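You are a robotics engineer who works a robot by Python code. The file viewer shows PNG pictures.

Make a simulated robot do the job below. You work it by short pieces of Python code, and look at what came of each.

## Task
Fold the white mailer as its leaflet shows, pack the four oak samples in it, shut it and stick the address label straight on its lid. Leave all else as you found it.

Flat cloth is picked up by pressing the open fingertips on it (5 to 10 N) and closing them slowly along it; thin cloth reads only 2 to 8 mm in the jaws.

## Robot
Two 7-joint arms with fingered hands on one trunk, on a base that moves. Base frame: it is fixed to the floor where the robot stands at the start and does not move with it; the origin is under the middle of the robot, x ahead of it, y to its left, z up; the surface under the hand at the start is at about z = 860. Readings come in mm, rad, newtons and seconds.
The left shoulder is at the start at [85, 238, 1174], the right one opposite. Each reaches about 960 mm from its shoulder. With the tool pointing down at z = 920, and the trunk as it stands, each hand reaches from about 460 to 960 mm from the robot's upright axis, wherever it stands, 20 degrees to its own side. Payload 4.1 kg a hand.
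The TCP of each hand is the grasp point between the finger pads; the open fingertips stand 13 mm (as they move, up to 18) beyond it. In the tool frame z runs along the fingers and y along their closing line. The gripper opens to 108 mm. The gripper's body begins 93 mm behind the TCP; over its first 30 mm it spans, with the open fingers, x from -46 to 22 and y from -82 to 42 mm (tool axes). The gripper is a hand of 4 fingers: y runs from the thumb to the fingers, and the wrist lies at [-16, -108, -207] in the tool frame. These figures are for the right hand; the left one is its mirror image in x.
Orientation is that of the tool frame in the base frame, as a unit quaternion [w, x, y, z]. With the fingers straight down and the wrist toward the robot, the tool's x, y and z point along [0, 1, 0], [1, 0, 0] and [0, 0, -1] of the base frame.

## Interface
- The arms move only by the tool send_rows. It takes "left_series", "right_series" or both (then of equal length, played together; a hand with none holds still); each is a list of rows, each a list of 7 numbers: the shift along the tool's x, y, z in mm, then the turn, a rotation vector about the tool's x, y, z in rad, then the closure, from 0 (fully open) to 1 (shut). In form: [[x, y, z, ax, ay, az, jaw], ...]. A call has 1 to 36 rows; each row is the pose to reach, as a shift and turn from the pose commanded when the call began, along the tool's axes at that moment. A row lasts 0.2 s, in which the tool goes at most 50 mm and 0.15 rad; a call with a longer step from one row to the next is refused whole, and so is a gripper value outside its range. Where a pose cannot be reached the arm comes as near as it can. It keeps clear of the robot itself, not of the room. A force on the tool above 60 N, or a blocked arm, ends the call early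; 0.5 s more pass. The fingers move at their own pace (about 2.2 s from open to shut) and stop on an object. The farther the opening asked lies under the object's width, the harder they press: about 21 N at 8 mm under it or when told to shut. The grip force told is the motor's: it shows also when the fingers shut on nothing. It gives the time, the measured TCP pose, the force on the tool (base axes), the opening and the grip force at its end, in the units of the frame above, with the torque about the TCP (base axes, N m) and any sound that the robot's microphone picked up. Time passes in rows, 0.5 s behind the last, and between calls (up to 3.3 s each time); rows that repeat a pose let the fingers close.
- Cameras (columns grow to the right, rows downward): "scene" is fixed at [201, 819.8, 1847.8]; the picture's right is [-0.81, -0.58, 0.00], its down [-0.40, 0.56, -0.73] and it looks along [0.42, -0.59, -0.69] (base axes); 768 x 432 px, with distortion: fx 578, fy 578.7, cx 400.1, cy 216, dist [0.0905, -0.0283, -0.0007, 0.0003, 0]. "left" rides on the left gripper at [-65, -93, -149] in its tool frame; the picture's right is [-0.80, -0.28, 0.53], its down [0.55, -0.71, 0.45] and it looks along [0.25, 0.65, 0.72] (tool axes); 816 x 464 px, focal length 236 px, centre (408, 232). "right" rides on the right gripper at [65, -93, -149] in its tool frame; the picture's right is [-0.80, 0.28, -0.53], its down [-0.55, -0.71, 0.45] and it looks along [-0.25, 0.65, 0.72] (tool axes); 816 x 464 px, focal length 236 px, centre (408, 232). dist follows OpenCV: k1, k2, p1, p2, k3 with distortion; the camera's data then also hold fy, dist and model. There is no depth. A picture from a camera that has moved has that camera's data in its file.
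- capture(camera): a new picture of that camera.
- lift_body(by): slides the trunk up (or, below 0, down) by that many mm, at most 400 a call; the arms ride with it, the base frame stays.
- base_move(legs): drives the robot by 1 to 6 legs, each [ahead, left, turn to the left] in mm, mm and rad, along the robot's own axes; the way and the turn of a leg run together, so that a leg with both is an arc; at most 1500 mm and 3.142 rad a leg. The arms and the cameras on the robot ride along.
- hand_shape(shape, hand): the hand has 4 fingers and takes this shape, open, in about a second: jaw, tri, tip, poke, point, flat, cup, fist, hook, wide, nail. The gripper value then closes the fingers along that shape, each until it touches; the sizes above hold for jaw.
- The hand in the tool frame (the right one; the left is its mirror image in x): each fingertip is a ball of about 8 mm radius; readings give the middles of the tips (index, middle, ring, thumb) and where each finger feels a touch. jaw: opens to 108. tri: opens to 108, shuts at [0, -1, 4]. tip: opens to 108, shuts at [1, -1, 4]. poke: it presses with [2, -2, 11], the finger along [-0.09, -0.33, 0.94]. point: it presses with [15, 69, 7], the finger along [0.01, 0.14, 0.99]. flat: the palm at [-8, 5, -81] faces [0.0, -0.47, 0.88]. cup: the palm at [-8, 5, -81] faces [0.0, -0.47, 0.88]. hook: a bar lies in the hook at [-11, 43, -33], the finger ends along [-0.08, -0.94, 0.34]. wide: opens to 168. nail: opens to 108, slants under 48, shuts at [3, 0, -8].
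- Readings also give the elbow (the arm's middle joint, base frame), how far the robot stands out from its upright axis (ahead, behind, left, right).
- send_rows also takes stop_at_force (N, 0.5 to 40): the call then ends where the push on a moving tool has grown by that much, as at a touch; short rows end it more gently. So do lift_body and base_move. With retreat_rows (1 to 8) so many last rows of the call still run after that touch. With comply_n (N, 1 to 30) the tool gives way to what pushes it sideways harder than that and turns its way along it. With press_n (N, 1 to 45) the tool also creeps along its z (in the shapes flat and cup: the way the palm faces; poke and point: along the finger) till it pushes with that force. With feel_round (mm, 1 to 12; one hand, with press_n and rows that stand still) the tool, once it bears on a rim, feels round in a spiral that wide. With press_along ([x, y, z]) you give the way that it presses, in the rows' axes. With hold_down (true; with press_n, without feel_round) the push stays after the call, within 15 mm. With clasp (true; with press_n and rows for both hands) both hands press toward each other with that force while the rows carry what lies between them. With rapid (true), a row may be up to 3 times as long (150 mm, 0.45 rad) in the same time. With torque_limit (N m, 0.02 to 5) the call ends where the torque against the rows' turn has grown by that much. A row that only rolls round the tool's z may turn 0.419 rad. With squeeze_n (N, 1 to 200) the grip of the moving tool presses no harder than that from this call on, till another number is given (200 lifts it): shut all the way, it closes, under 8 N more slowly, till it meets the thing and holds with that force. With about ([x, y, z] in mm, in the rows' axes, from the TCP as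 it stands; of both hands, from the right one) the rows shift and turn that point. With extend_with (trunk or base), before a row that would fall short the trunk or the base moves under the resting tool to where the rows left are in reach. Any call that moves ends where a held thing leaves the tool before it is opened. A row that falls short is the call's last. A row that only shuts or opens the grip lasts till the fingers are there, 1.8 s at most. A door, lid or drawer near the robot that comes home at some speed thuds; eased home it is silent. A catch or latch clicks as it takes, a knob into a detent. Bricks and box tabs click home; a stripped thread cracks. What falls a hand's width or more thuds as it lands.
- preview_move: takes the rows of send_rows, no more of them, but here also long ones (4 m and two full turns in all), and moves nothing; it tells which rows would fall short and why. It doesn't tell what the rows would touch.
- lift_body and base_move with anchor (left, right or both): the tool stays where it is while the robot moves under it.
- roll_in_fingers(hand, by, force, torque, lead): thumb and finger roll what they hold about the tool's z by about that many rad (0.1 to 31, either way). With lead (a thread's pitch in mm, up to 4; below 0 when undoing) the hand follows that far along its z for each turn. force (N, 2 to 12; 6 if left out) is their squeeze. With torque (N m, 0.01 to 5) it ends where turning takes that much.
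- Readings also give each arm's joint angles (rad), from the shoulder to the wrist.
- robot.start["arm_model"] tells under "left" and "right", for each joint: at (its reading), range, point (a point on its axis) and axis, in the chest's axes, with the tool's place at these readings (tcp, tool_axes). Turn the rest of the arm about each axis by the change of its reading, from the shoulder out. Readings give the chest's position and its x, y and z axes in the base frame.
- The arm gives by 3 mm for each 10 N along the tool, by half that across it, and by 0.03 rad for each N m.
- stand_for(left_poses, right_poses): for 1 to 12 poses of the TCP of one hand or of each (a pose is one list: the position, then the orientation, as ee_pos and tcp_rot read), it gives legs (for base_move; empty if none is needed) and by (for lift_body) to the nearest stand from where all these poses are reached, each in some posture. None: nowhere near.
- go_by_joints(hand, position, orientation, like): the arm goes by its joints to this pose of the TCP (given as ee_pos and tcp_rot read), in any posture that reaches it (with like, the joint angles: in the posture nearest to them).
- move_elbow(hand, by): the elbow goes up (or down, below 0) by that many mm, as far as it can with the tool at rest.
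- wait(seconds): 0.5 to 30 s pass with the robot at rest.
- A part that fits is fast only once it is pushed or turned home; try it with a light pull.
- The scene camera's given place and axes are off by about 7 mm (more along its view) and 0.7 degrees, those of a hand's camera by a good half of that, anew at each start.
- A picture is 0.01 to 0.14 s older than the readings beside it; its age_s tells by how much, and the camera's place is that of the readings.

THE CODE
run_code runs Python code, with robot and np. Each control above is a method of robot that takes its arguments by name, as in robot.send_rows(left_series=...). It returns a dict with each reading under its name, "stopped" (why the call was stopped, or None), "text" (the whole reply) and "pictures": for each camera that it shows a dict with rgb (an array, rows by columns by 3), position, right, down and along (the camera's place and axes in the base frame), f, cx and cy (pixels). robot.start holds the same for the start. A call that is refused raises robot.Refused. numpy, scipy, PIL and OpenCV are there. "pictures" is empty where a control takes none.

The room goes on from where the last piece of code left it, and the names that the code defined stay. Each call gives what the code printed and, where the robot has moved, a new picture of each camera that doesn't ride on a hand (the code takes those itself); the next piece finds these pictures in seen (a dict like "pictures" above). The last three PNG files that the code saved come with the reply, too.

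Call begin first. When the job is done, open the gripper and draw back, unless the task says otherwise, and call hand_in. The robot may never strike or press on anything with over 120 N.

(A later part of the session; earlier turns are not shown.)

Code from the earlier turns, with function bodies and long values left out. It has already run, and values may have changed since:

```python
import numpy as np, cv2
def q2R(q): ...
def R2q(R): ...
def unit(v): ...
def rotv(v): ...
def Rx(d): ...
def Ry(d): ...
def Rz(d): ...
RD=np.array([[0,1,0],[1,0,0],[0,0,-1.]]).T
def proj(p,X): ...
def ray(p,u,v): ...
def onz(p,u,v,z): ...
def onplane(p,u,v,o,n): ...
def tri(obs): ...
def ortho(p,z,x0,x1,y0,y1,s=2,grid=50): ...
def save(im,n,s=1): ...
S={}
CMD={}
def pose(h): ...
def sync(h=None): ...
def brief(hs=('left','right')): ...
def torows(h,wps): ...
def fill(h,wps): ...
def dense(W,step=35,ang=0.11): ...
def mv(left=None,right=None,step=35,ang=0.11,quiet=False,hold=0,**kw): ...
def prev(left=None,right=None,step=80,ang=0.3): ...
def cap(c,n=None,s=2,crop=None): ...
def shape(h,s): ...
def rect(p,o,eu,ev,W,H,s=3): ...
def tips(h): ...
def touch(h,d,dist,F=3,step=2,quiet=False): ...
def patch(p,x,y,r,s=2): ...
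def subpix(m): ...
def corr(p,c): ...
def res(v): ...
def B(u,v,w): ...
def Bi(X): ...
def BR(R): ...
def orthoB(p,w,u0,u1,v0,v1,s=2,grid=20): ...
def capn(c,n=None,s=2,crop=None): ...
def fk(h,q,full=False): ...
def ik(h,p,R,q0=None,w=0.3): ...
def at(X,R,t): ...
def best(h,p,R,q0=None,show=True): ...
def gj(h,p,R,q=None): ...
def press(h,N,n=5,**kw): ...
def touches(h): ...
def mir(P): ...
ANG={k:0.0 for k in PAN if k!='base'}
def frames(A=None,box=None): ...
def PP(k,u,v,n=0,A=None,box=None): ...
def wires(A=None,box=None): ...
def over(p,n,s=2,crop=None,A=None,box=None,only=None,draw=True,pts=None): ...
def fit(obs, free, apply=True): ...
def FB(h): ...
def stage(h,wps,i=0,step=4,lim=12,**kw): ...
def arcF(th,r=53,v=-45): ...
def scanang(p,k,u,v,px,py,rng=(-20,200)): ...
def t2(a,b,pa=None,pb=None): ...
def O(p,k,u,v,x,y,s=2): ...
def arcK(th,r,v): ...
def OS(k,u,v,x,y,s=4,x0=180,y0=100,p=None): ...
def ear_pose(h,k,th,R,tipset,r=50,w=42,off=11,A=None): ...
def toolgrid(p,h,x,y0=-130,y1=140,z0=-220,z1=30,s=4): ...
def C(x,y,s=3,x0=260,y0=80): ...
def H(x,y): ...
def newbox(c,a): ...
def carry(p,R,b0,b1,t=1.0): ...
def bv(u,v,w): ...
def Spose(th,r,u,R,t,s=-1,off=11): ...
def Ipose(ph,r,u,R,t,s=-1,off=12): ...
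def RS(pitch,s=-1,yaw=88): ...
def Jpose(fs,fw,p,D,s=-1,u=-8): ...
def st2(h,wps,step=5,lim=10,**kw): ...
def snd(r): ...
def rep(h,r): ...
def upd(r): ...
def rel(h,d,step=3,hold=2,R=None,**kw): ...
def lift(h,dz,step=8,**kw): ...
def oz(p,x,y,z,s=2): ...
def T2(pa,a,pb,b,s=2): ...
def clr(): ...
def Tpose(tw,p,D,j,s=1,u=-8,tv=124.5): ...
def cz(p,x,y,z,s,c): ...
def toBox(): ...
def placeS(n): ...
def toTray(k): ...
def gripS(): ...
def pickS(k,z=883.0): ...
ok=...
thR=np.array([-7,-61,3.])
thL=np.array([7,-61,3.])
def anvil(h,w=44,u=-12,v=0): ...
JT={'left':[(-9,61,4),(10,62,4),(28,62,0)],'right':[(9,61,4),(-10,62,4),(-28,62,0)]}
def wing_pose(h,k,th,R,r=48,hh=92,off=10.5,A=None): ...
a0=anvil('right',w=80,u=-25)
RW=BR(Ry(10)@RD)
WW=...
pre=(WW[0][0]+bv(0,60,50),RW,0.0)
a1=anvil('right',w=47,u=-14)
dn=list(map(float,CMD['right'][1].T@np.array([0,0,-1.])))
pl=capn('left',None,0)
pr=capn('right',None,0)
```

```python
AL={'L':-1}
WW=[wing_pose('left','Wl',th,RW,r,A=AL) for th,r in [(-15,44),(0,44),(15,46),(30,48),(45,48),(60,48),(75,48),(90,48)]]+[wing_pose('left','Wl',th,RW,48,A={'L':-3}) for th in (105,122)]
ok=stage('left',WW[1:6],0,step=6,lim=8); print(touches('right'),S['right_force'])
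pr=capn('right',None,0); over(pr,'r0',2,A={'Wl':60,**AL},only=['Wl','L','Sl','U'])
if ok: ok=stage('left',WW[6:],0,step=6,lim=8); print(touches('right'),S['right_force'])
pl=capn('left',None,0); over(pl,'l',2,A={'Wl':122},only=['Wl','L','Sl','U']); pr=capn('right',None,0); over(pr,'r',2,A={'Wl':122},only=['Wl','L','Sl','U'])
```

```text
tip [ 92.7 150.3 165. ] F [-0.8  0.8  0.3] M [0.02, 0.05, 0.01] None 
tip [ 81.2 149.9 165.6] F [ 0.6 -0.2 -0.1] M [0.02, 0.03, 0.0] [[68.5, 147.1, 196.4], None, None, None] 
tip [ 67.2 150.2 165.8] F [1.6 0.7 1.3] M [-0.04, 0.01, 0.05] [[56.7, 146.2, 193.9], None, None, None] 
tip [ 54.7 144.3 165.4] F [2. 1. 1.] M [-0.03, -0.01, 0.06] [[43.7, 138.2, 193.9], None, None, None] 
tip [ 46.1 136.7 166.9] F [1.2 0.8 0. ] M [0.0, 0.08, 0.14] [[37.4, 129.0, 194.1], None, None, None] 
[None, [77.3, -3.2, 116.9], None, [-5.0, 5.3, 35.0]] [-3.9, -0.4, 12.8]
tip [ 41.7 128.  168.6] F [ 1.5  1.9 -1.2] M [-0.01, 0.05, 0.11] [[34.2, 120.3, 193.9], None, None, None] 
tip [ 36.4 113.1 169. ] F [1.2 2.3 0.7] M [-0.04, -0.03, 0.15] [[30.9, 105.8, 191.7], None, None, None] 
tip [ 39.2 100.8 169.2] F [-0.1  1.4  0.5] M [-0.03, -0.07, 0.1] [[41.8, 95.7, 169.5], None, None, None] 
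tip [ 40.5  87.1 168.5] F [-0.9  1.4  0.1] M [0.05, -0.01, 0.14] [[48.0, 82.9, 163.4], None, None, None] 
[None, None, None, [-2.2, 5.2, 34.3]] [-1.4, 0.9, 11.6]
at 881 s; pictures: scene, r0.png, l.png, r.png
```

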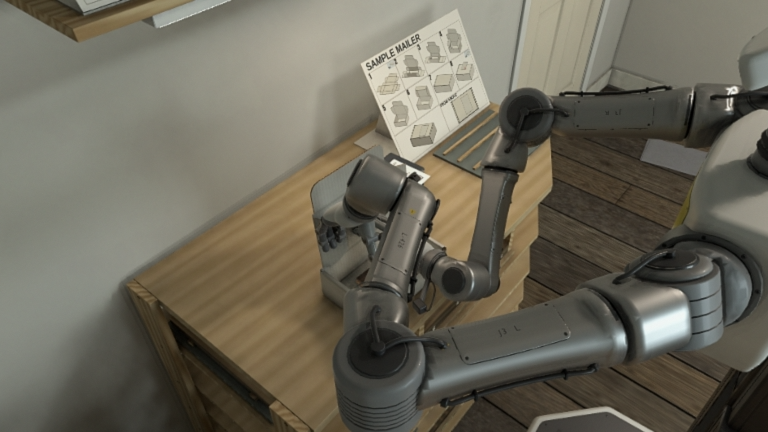

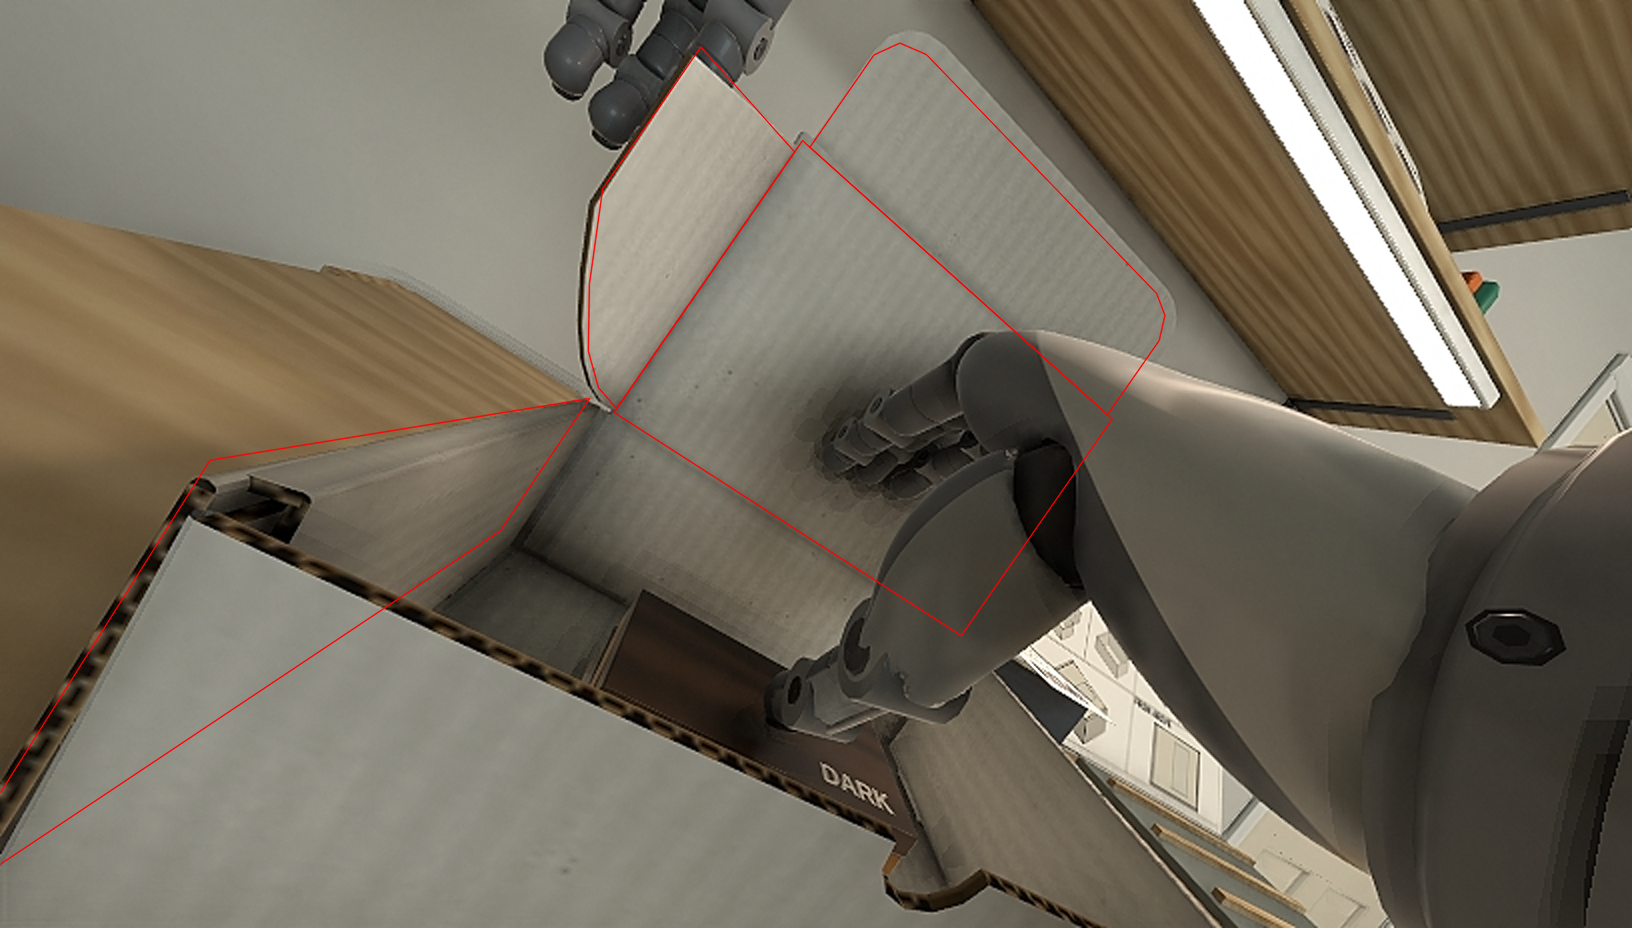

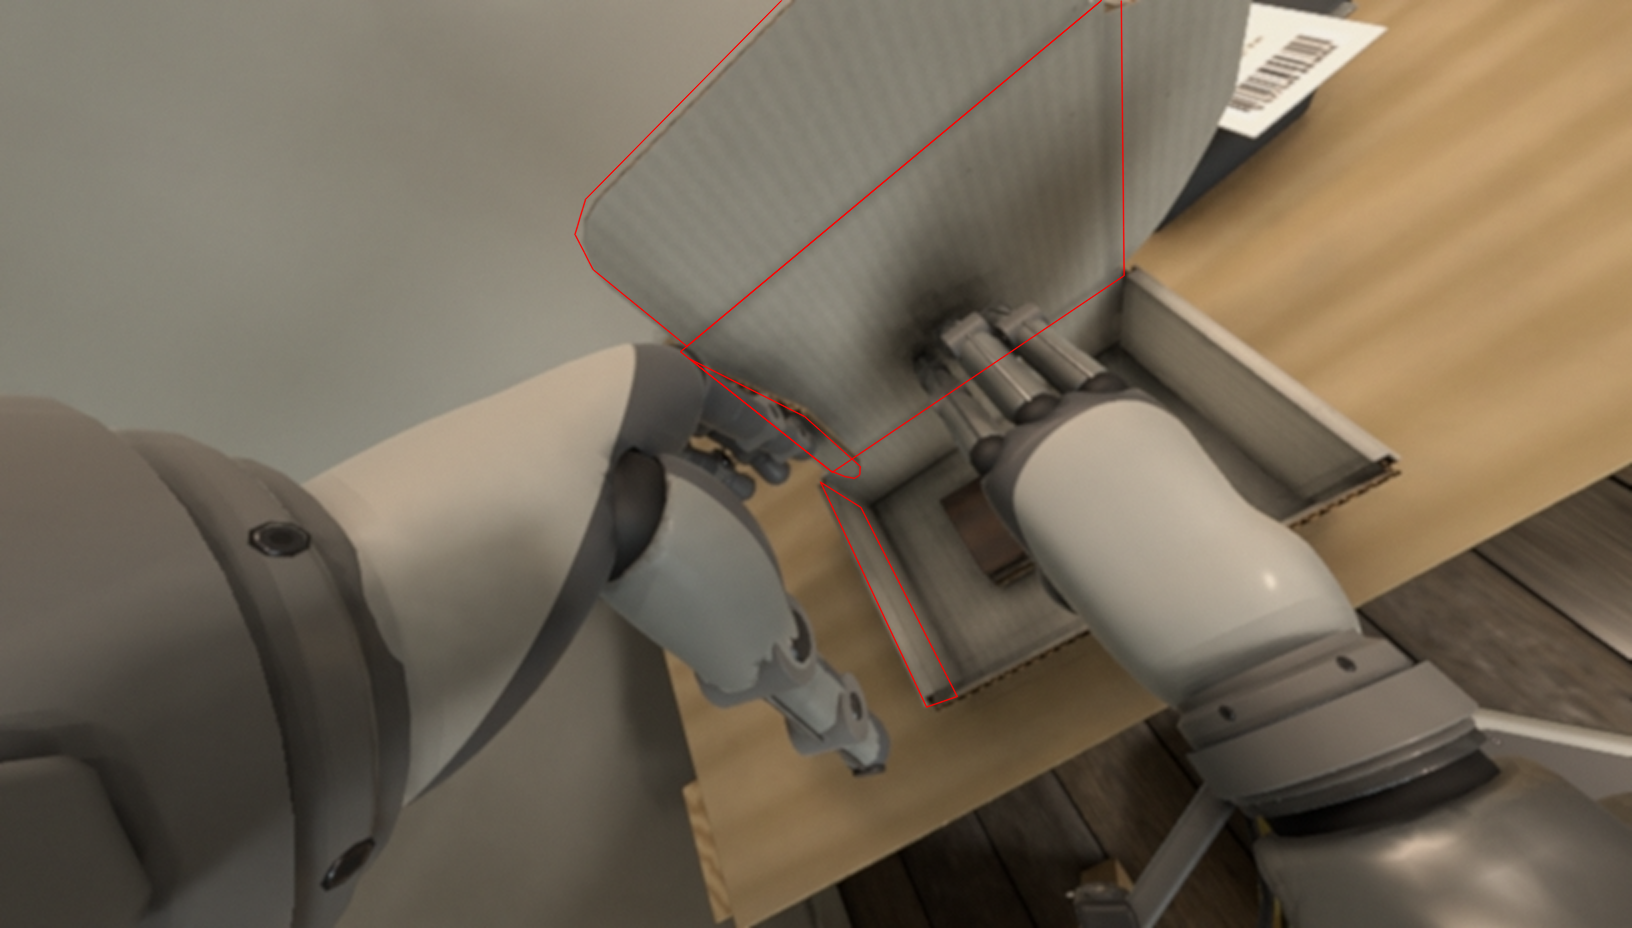

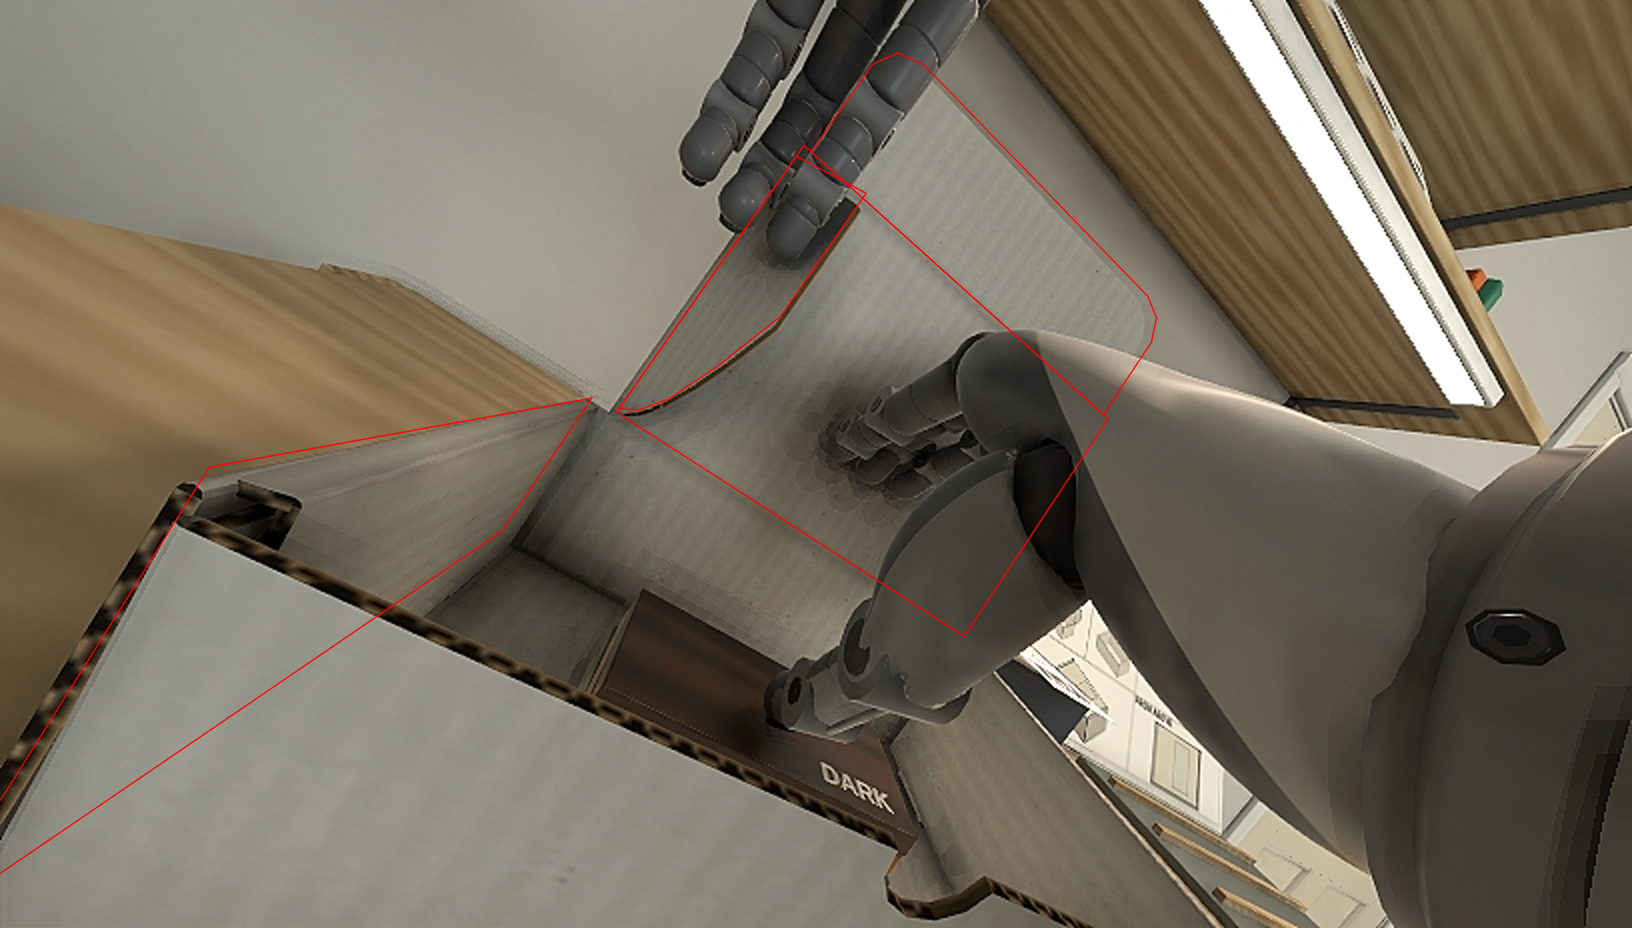

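```python
r=mv(left=[WW[8],WW[7],(WW[6][0]+bv(0,15,0),RW,0.0),(WW[6][0]+bv(-10,50,0),RW,0.0)],step=10,quiet=True)
upd(robot.wait(seconds=1))
pl=capn('left',None,0); over(pl,'l',2,A={'Wl':85},only=['Wl','L','Sl','U','Il']); pr=capn('right',None,0); over(pr,'r',2,A={'Wl':85},only=['Wl','L','Sl','U','Il'])
```

```text
at 888 s; pictures: scene, l.png, r.png
```

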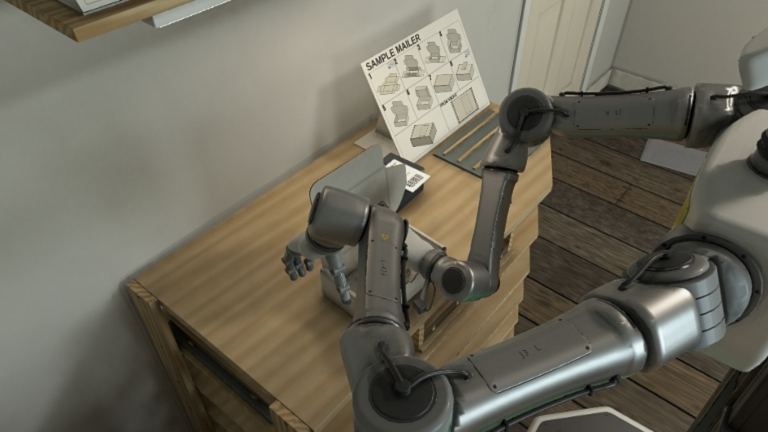

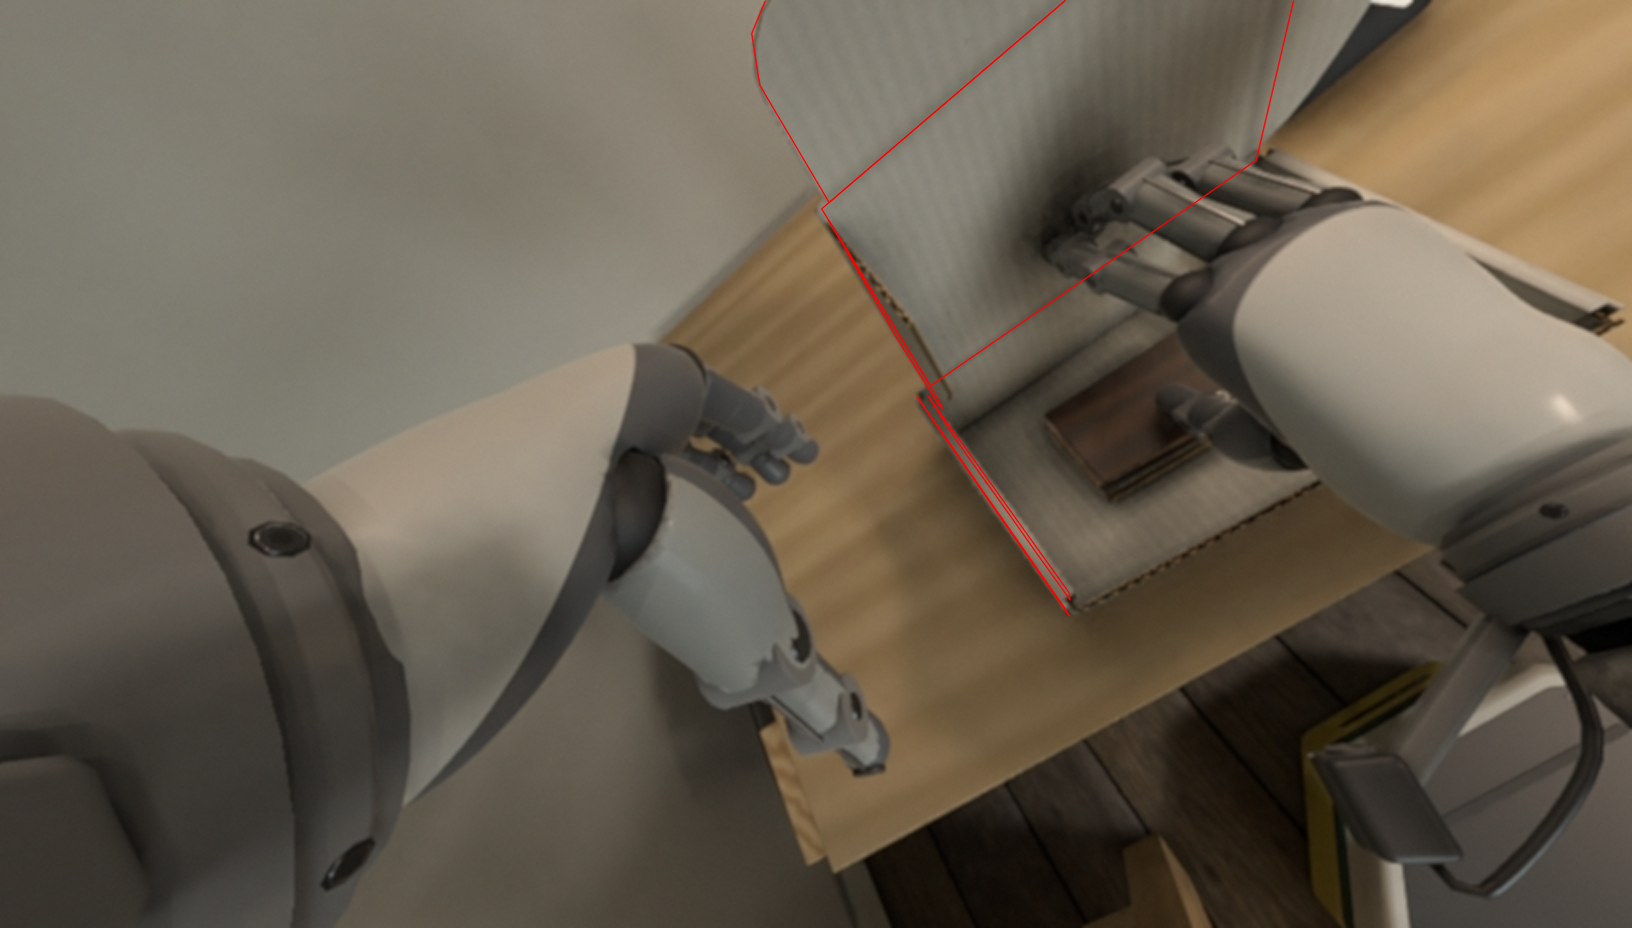

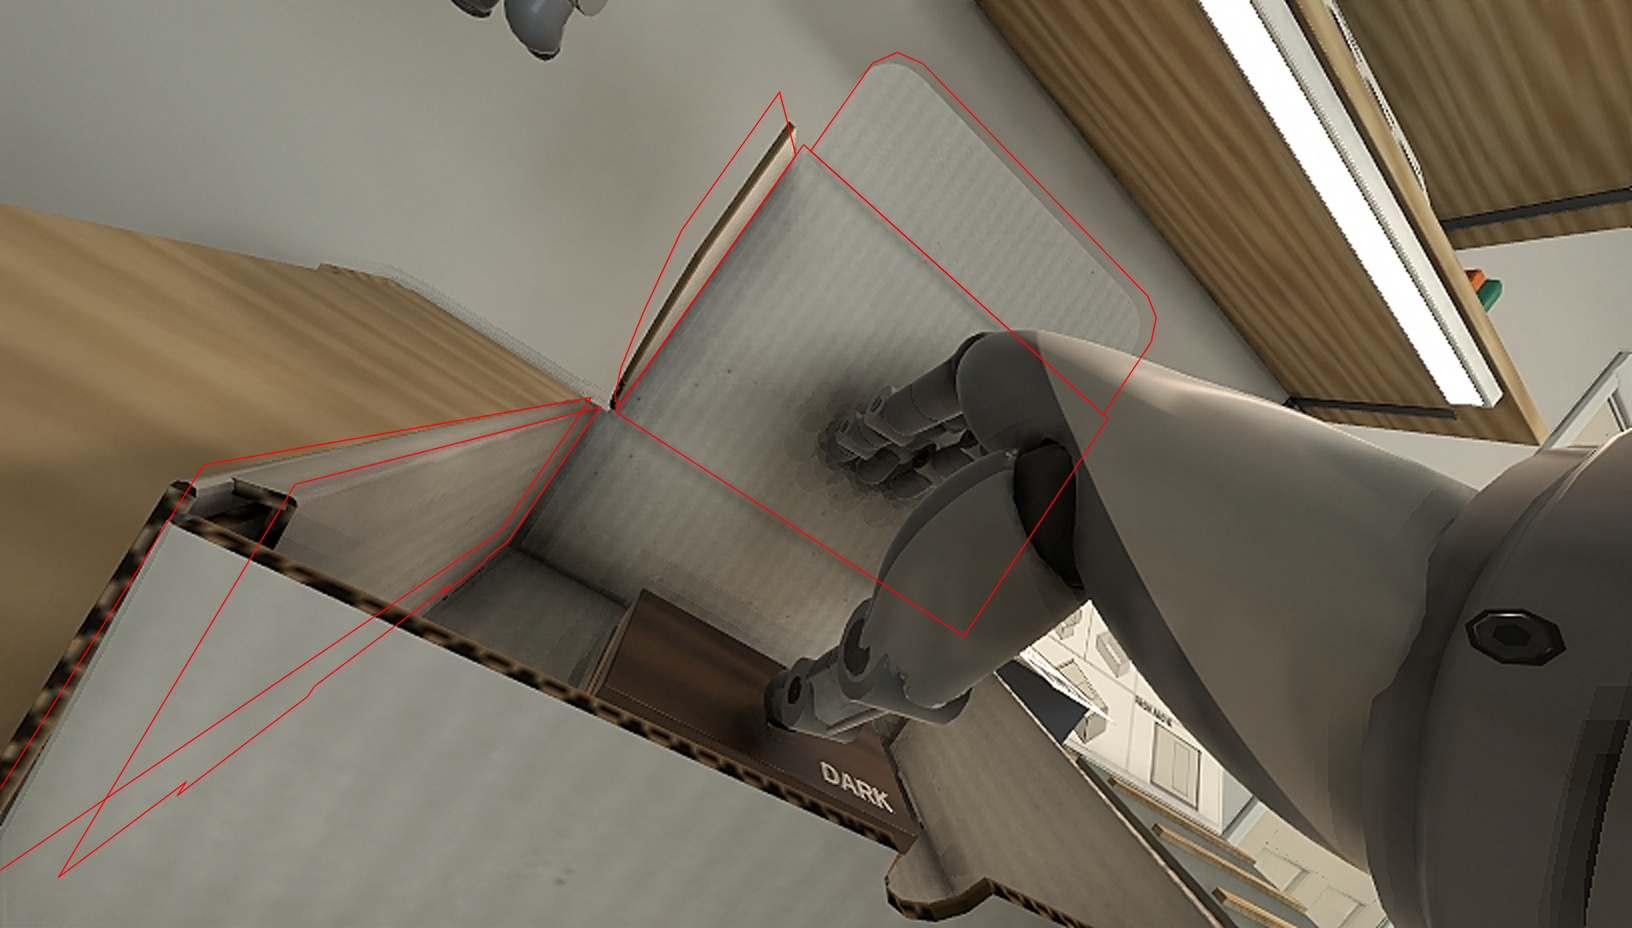

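```python
ANG['Wl']=95; ANG['L']=-4
r=lift('right',10,step=4); sync('right')
r=mv(right=[anvil('right',w=90,u=-35),(B(-40,-40,190),BR(Ry(-20)@RD),0.0),(B(-30,-200,220),RW,0.0)],step=25,quiet=True)
la0=anvil('left',w=85,u=-30); la1=anvil('left',w=47,u=-13)
Wl_=[(B(-60,150,200),BR(Ry(-5)@RD),0.0),(B(-35,-5,190),BR(Ry(-25)@RD),0.0),la0,la1]
r=prev(left=Wl_)
if 'every row' in r['text']:
    r=mv(left=Wl_[:3],step=25,quiet=True); r=mv(left=[la1],step=10,hold=2); print(S['left_elbow'])
    dn=list(map(float,CMD['left'][1].T@np.array([0,0,-1.])))
    r=press('left',11,7,hold_down=True,press_along=dn)
    print(np.round(Bi(tips('left')),1),touches('left'))
WR=[wing_pose('right','Wr',th,RW,r,A=AL) for th,r in [(-18,44),(0,44),(15,46),(30,48),(45,48),(60,48),(75,48),(90,48)]]+[wing_pose('right','Wr',th,RW,48,A={'L':-3}) for th in (103,114)]
preR=(WR[0][0]+bv(0,-60,50),RW,0.0)
r=prev(right=[preR]+WR)
r=mv(right=[preR,WR[0]],step=25,hold=1)
pl=capn('left',None,0); over(pl,'l',2); pr=capn('right',None,0); over(pr,'r',2)
```

```text
!! far from cmd right [-1.6  0.5 12.1]
566, 0.009, -2.084, 1.567, 0.337, -1.803, 2.456]
right_elbow: [539.7, -111.5, 1217.7]
right joints allow a turn about the tool's z of: [0.698, -3.316]
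trunk travel left (down, up): [-760.0, 180.0]
robot x, y, heading: [90.2, -0.3, -0.001]
stands out: [696.0, 289.0, 655.0, 316.0]
chest position: [91.5, 2.6, 1252.1]
chest axes: [[1.0, -0.0036, -0.0039], [0.0036, 1.0, -0.0022], [0.0039, 0.0022, 1.0]]
Traceback (most recent call last):
  File "code132", line 2, in <module>
    r=lift('right',10,step=4); sync('right')
  File "code103", line 3, in lift
    def lift(h,dz,step=8,**kw): return rel(h,[0,0,dz],step=step,hold=0,**kw)
                                       ~~~^^^^^^^^^^^^^^^^^^^^^^^^^^^^^^^^^^
  File "code103", line 2, in rel
    p,R0=CMD[h]; return mv(**{h:[(p+np.array(d,float),R0 if R is None else R)]},step=step,hold=hold,quiet=True,**kw)
                        ~~^^^^^^^^^^^^^^^^^^^^^^^^^^^^^^^^^^^^^^^^^^^^^^^^^^^^^^^^^^^^^^^^^^^^^^^^^^^^^^^^^^^^^^^^^^
RuntimeError: short
at 891 s; pictures: scene
```

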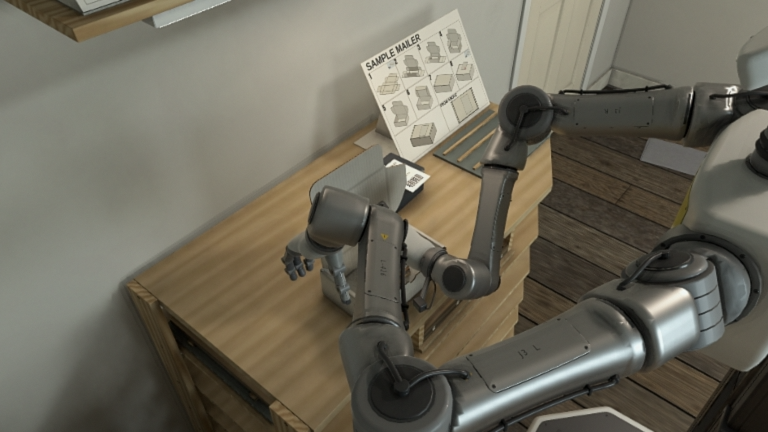

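```python
print(S['right_force'],np.round(Bi(tips('right'))))
sync('right'); r=lift('right',14,step=5); print(S['right_force'],np.round(Bi(tips('right')))); sync('right')
r=mv(right=[anvil('right',w=90,u=-35),(B(-40,-40,190),BR(Ry(-20)@RD),0.0),(B(-30,-200,220),RW,0.0)],step=25,quiet=True)
la0=anvil('left',w=85,u=-30); la1=anvil('left',w=47,u=-13)
Wl_=[(B(-60,150,200),BR(Ry(-5)@RD),0.0),(B(-55,-5,190),BR(Ry(-25)@RD),0.0),la0,la1]
r=prev(left=Wl_)
if 'every row' in r['text']:
    r=mv(left=Wl_[:3],step=25,quiet=True); r=mv(left=[la1],step=10,hold=2); print(S['left_elbow'])
    dn=list(map(float,CMD['left'][1].T@np.array([0,0,-1.])))
    r=press('left',10,7,hold_down=True,press_along=dn)
    print(np.round(Bi(tips('left')),1),touches('left'))
WR=[wing_pose('right','Wr',th,RW,r,A=AL) for th,r in [(-18,44),(0,44),(15,46),(30,48),(45,48),(60,48),(75,48),(90,48)]]+[wing_pose('right','Wr',th,RW,48,A={'L':-3}) for th in (103,114)]
preR=(WR[0][0]+bv(0,-60,50),RW,0.0)
r=prev(right=[preR]+WR)
r=mv(right=[preR,WR[0]],step=25,hold=1)
pl=capn('left',None,0); over(pl,'l',2); pr=capn('right',None,0); over(pr,'r',2)
```

```text
[0.1, 0.2, 1.6] [[ 73.  14. 127.]
 [ 71.  -5. 126.]
 [ 70. -23. 129.]
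 [-11.  -1.  46.]]
[0.3, -0.8, 0.0] [[ 74.  16. 141.]
 [ 73.  -3. 140.]
 [ 71. -21. 143.]
 [-14.  -1.  55.]]
every row is in reach
left fingertips at the last pose, as now bent (base frame): [[772.0, 124.0, 992.0], [775.0, 142.0, 992.0], [775.0, 161.0, 995.0], [687.0, 152.0, 907.0]]
left p [727.1 139.5 951.7] F [0.2, 0.1, 0.0] M [-0.01, 0.0, 0.06] w 103.6 g 0.1 cmd-err [-0.3 -0.3  0.6] 0.007
  | left joints allow a turn about the tool's z of: [4.363, -1.92]
[380.8, 493.2, 1058.6]
left p [727.3 138.1 946.6] F [-2.2, 1.5, 8.9] M [0.13, 0.45, 0.01] w 99.7 g 0.1 cmd-err [0. 0. 0.] 0.0
  | left_touch: [-, -, -, [3.5, -66.1, 8.9]] / left joints allow a turn about the tool's z of: [4.363, -2.269]
[[ 74.3 -16.4 126.2]
 [ 76.4   1.5 126.1]
 [ 73.3  20.1 129. ]
 [-12.9  -0.6  45.2]] [None, None, None, [-12.4, -4.1, 34.1]]
every row is in reach
right fingertips at the last pose, as now bent (base frame): [[727.0, 50.0, 1030.0], [723.0, 32.0, 1030.0], [722.0, 14.0, 1034.0], [605.0, 52.0, 1052.0]]
right p [ 725.8   -8.1 1038.8] F [0.0, -0.4, 0.3] M [-0.02, -0.01, -0.01] w 104.5 g 0.0 cmd-err [-2.   0.7  0. ] 0.006
  | left_touch: [-, [13.8, 64.8, 12.8], -, [3.4, -58.1, 11.2]] / right joints allow a turn about the tool's z of: [2.094, -2.967]
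at 908 s; pictures: scene, l.png, r.png
```

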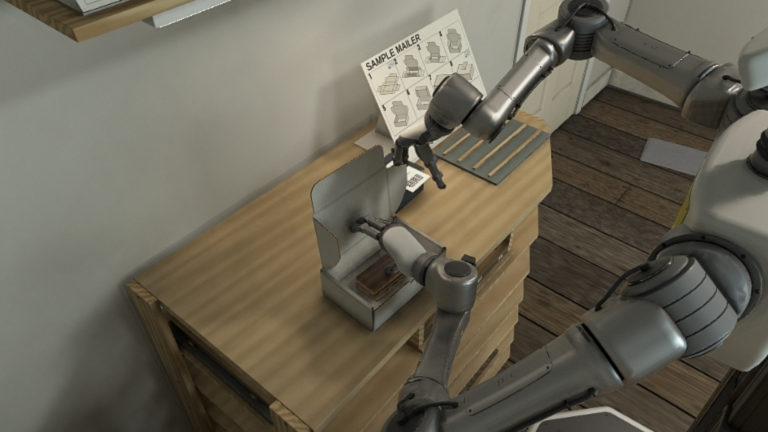

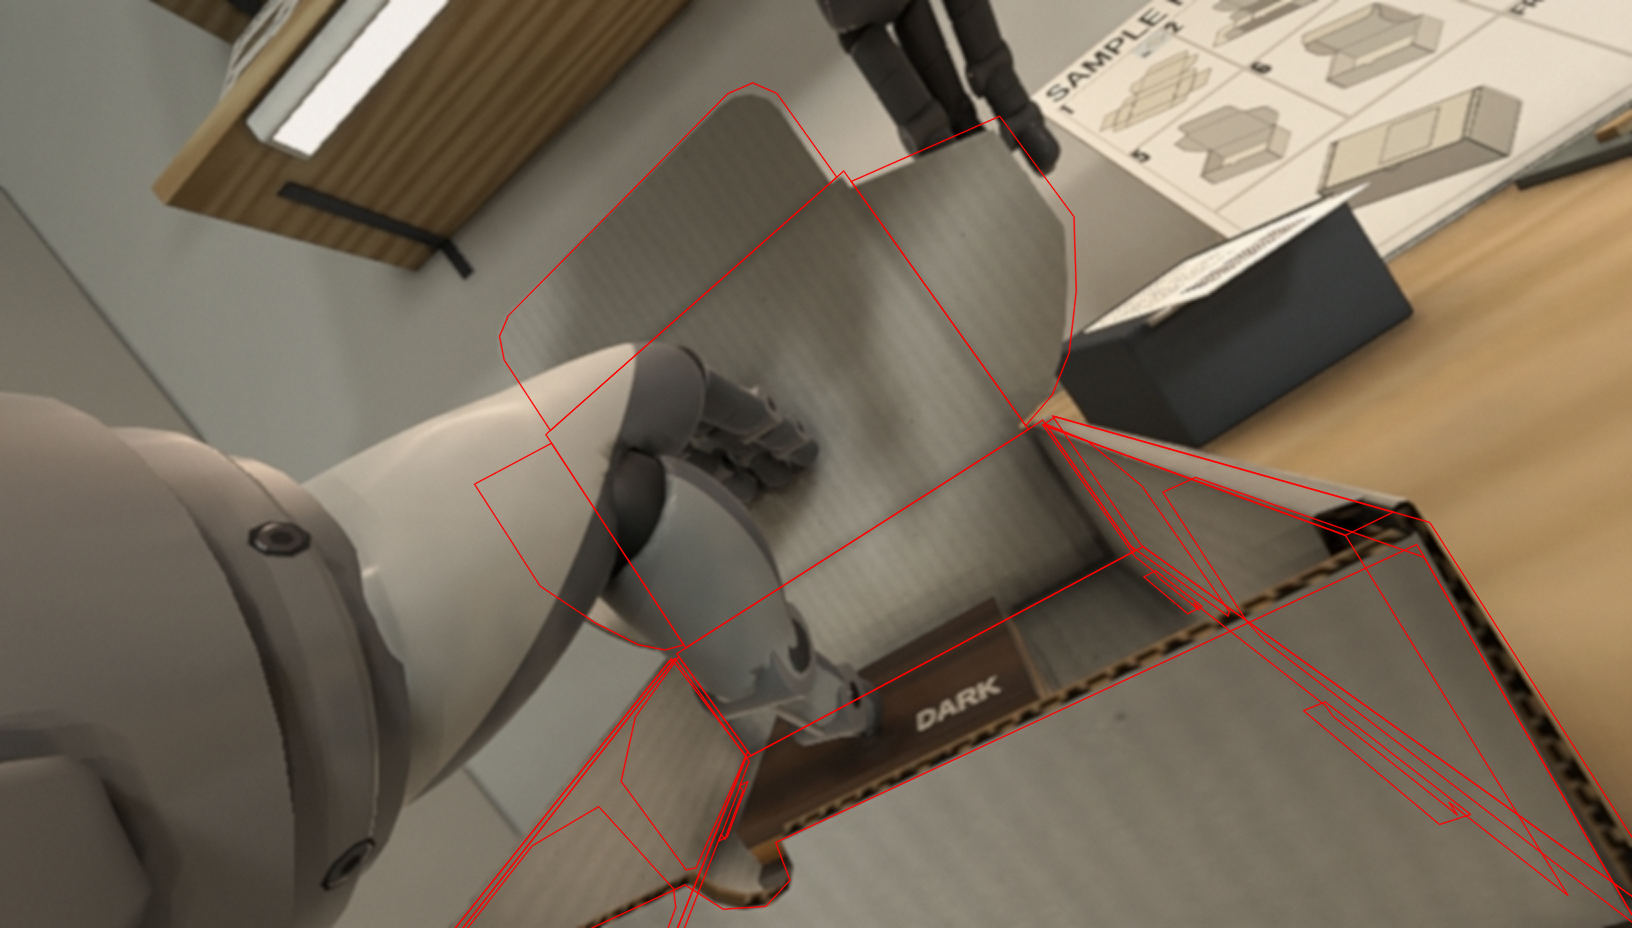

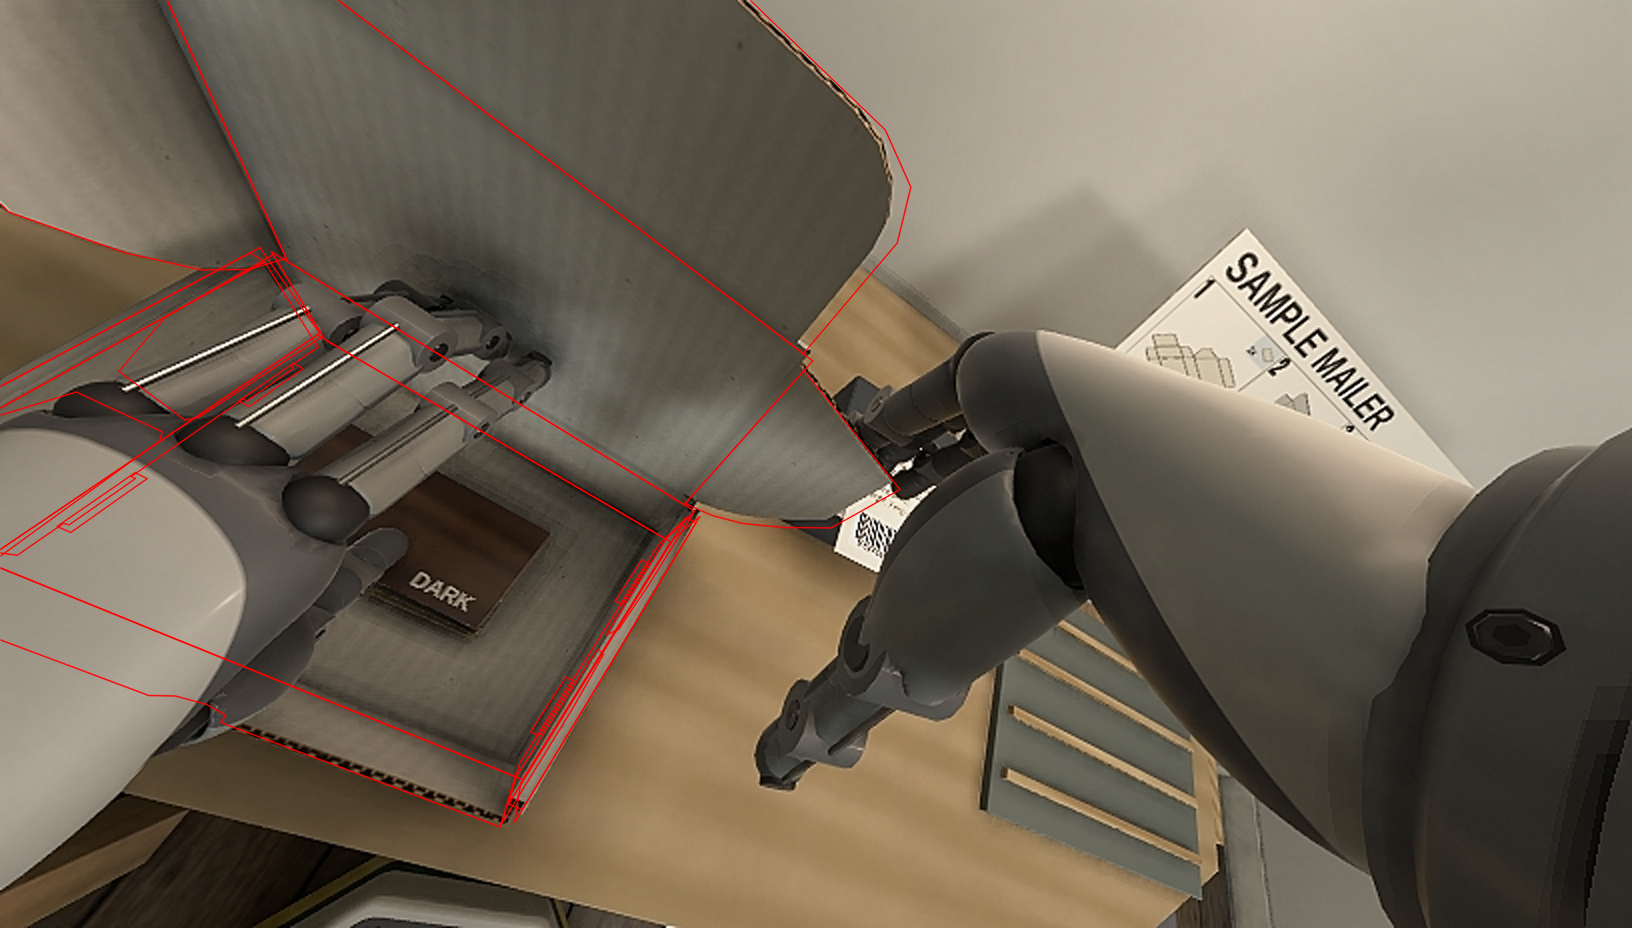

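```python
WR=[wing_pose('right','Wr',th,RW,r,A={'L':-3.5}) for th,r in [(-18,44),(0,44),(15,46),(30,48),(45,48),(60,48),(75,48),(90,48),(103,48),(115,48)]]
ok=stage('right',WR[1:],0,step=6,lim=8); print(touches('left'),S['left_force'])
pl=capn('left',None,0); over(pl,'l0',2,A={'Wr':115},only=['Wr','L','Sr','U'])
upd(robot.wait(seconds=1))
r=mv(right=[WR[8],WR[7],(WR[6][0]+bv(0,-15,0),RW,0.0),(WR[6][0]+bv(-10,-50,0),RW,0.0)],step=10,quiet=True)
upd(robot.wait(seconds=1))
pl=capn('left',None,0); over(pl,'l',2,A={'Wr':88},only=['Wr','L','Sr','U','Ir']); pr=capn('right',None,0); over(pr,'r',2,A={'Wr':88},only=['Wr','Wl','L','Sr','U','Ir'])
```

```text
tip [  97.2 -148.4  164.6] F [ 0.5  0.2 -0.1] M [0.04, 0.0, 0.01] [[88.7, -146.8, 193.8], None, None, None] 
tip [  75.1 -153.6  166.5] F [ 2.3 -1.   0.6] M [0.01, 0.0, -0.02] [[69.4, -149.2, 191.6], None, None, None] 
tip [  63.8 -153.4  166. ] F [ 3.1  0.1 -0.6] M [-0.01, 0.04, -0.02] [[58.8, -148.2, 188.8], None, None, None] 
tip [  51.  -147.5  169.5] F [ 3.2 -0.3 -0.5] M [0.02, 0.07, -0.08] [[47.8, -141.9, 188.4], None, None, None] 
tip [  41.  -141.2  170.2] F [ 1.3 -1.5  0.6] M [0.01, 0.04, -0.04] [[39.9, -134.0, 191.2], None, None, None] 
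tip [  36.3 -130.6  172.3] F [ 1.7 -1.4  0. ] M [0.04, 0.02, -0.09] [[33.8, -122.7, 192.0], None, None, None] 
tip [  31.4 -118.   171.1] F [ 0.5 -1.4 -0.8] M [0.01, 0.01, -0.08] [[31.6, -109.0, 191.4], None, None, None] 
tip [  27.9 -106.3  171.5] F [ 0.7 -1.   0.5] M [0.03, -0.04, -0.1] [[30.4, -95.6, 191.3], None, None, None] 
tip [ 29.3 -96.3 171.7] F [-0.3 -1.7  0.7] M [-0.01, 0.02, -0.07] [[34.1, -88.2, 191.4], None, None, None] 
[None, None, None, [-1.8, -5.9, 35.4]] [-0.9, -0.5, 8.6]
at 932 s; pictures: scene, l0.png, l.png, r.png
```

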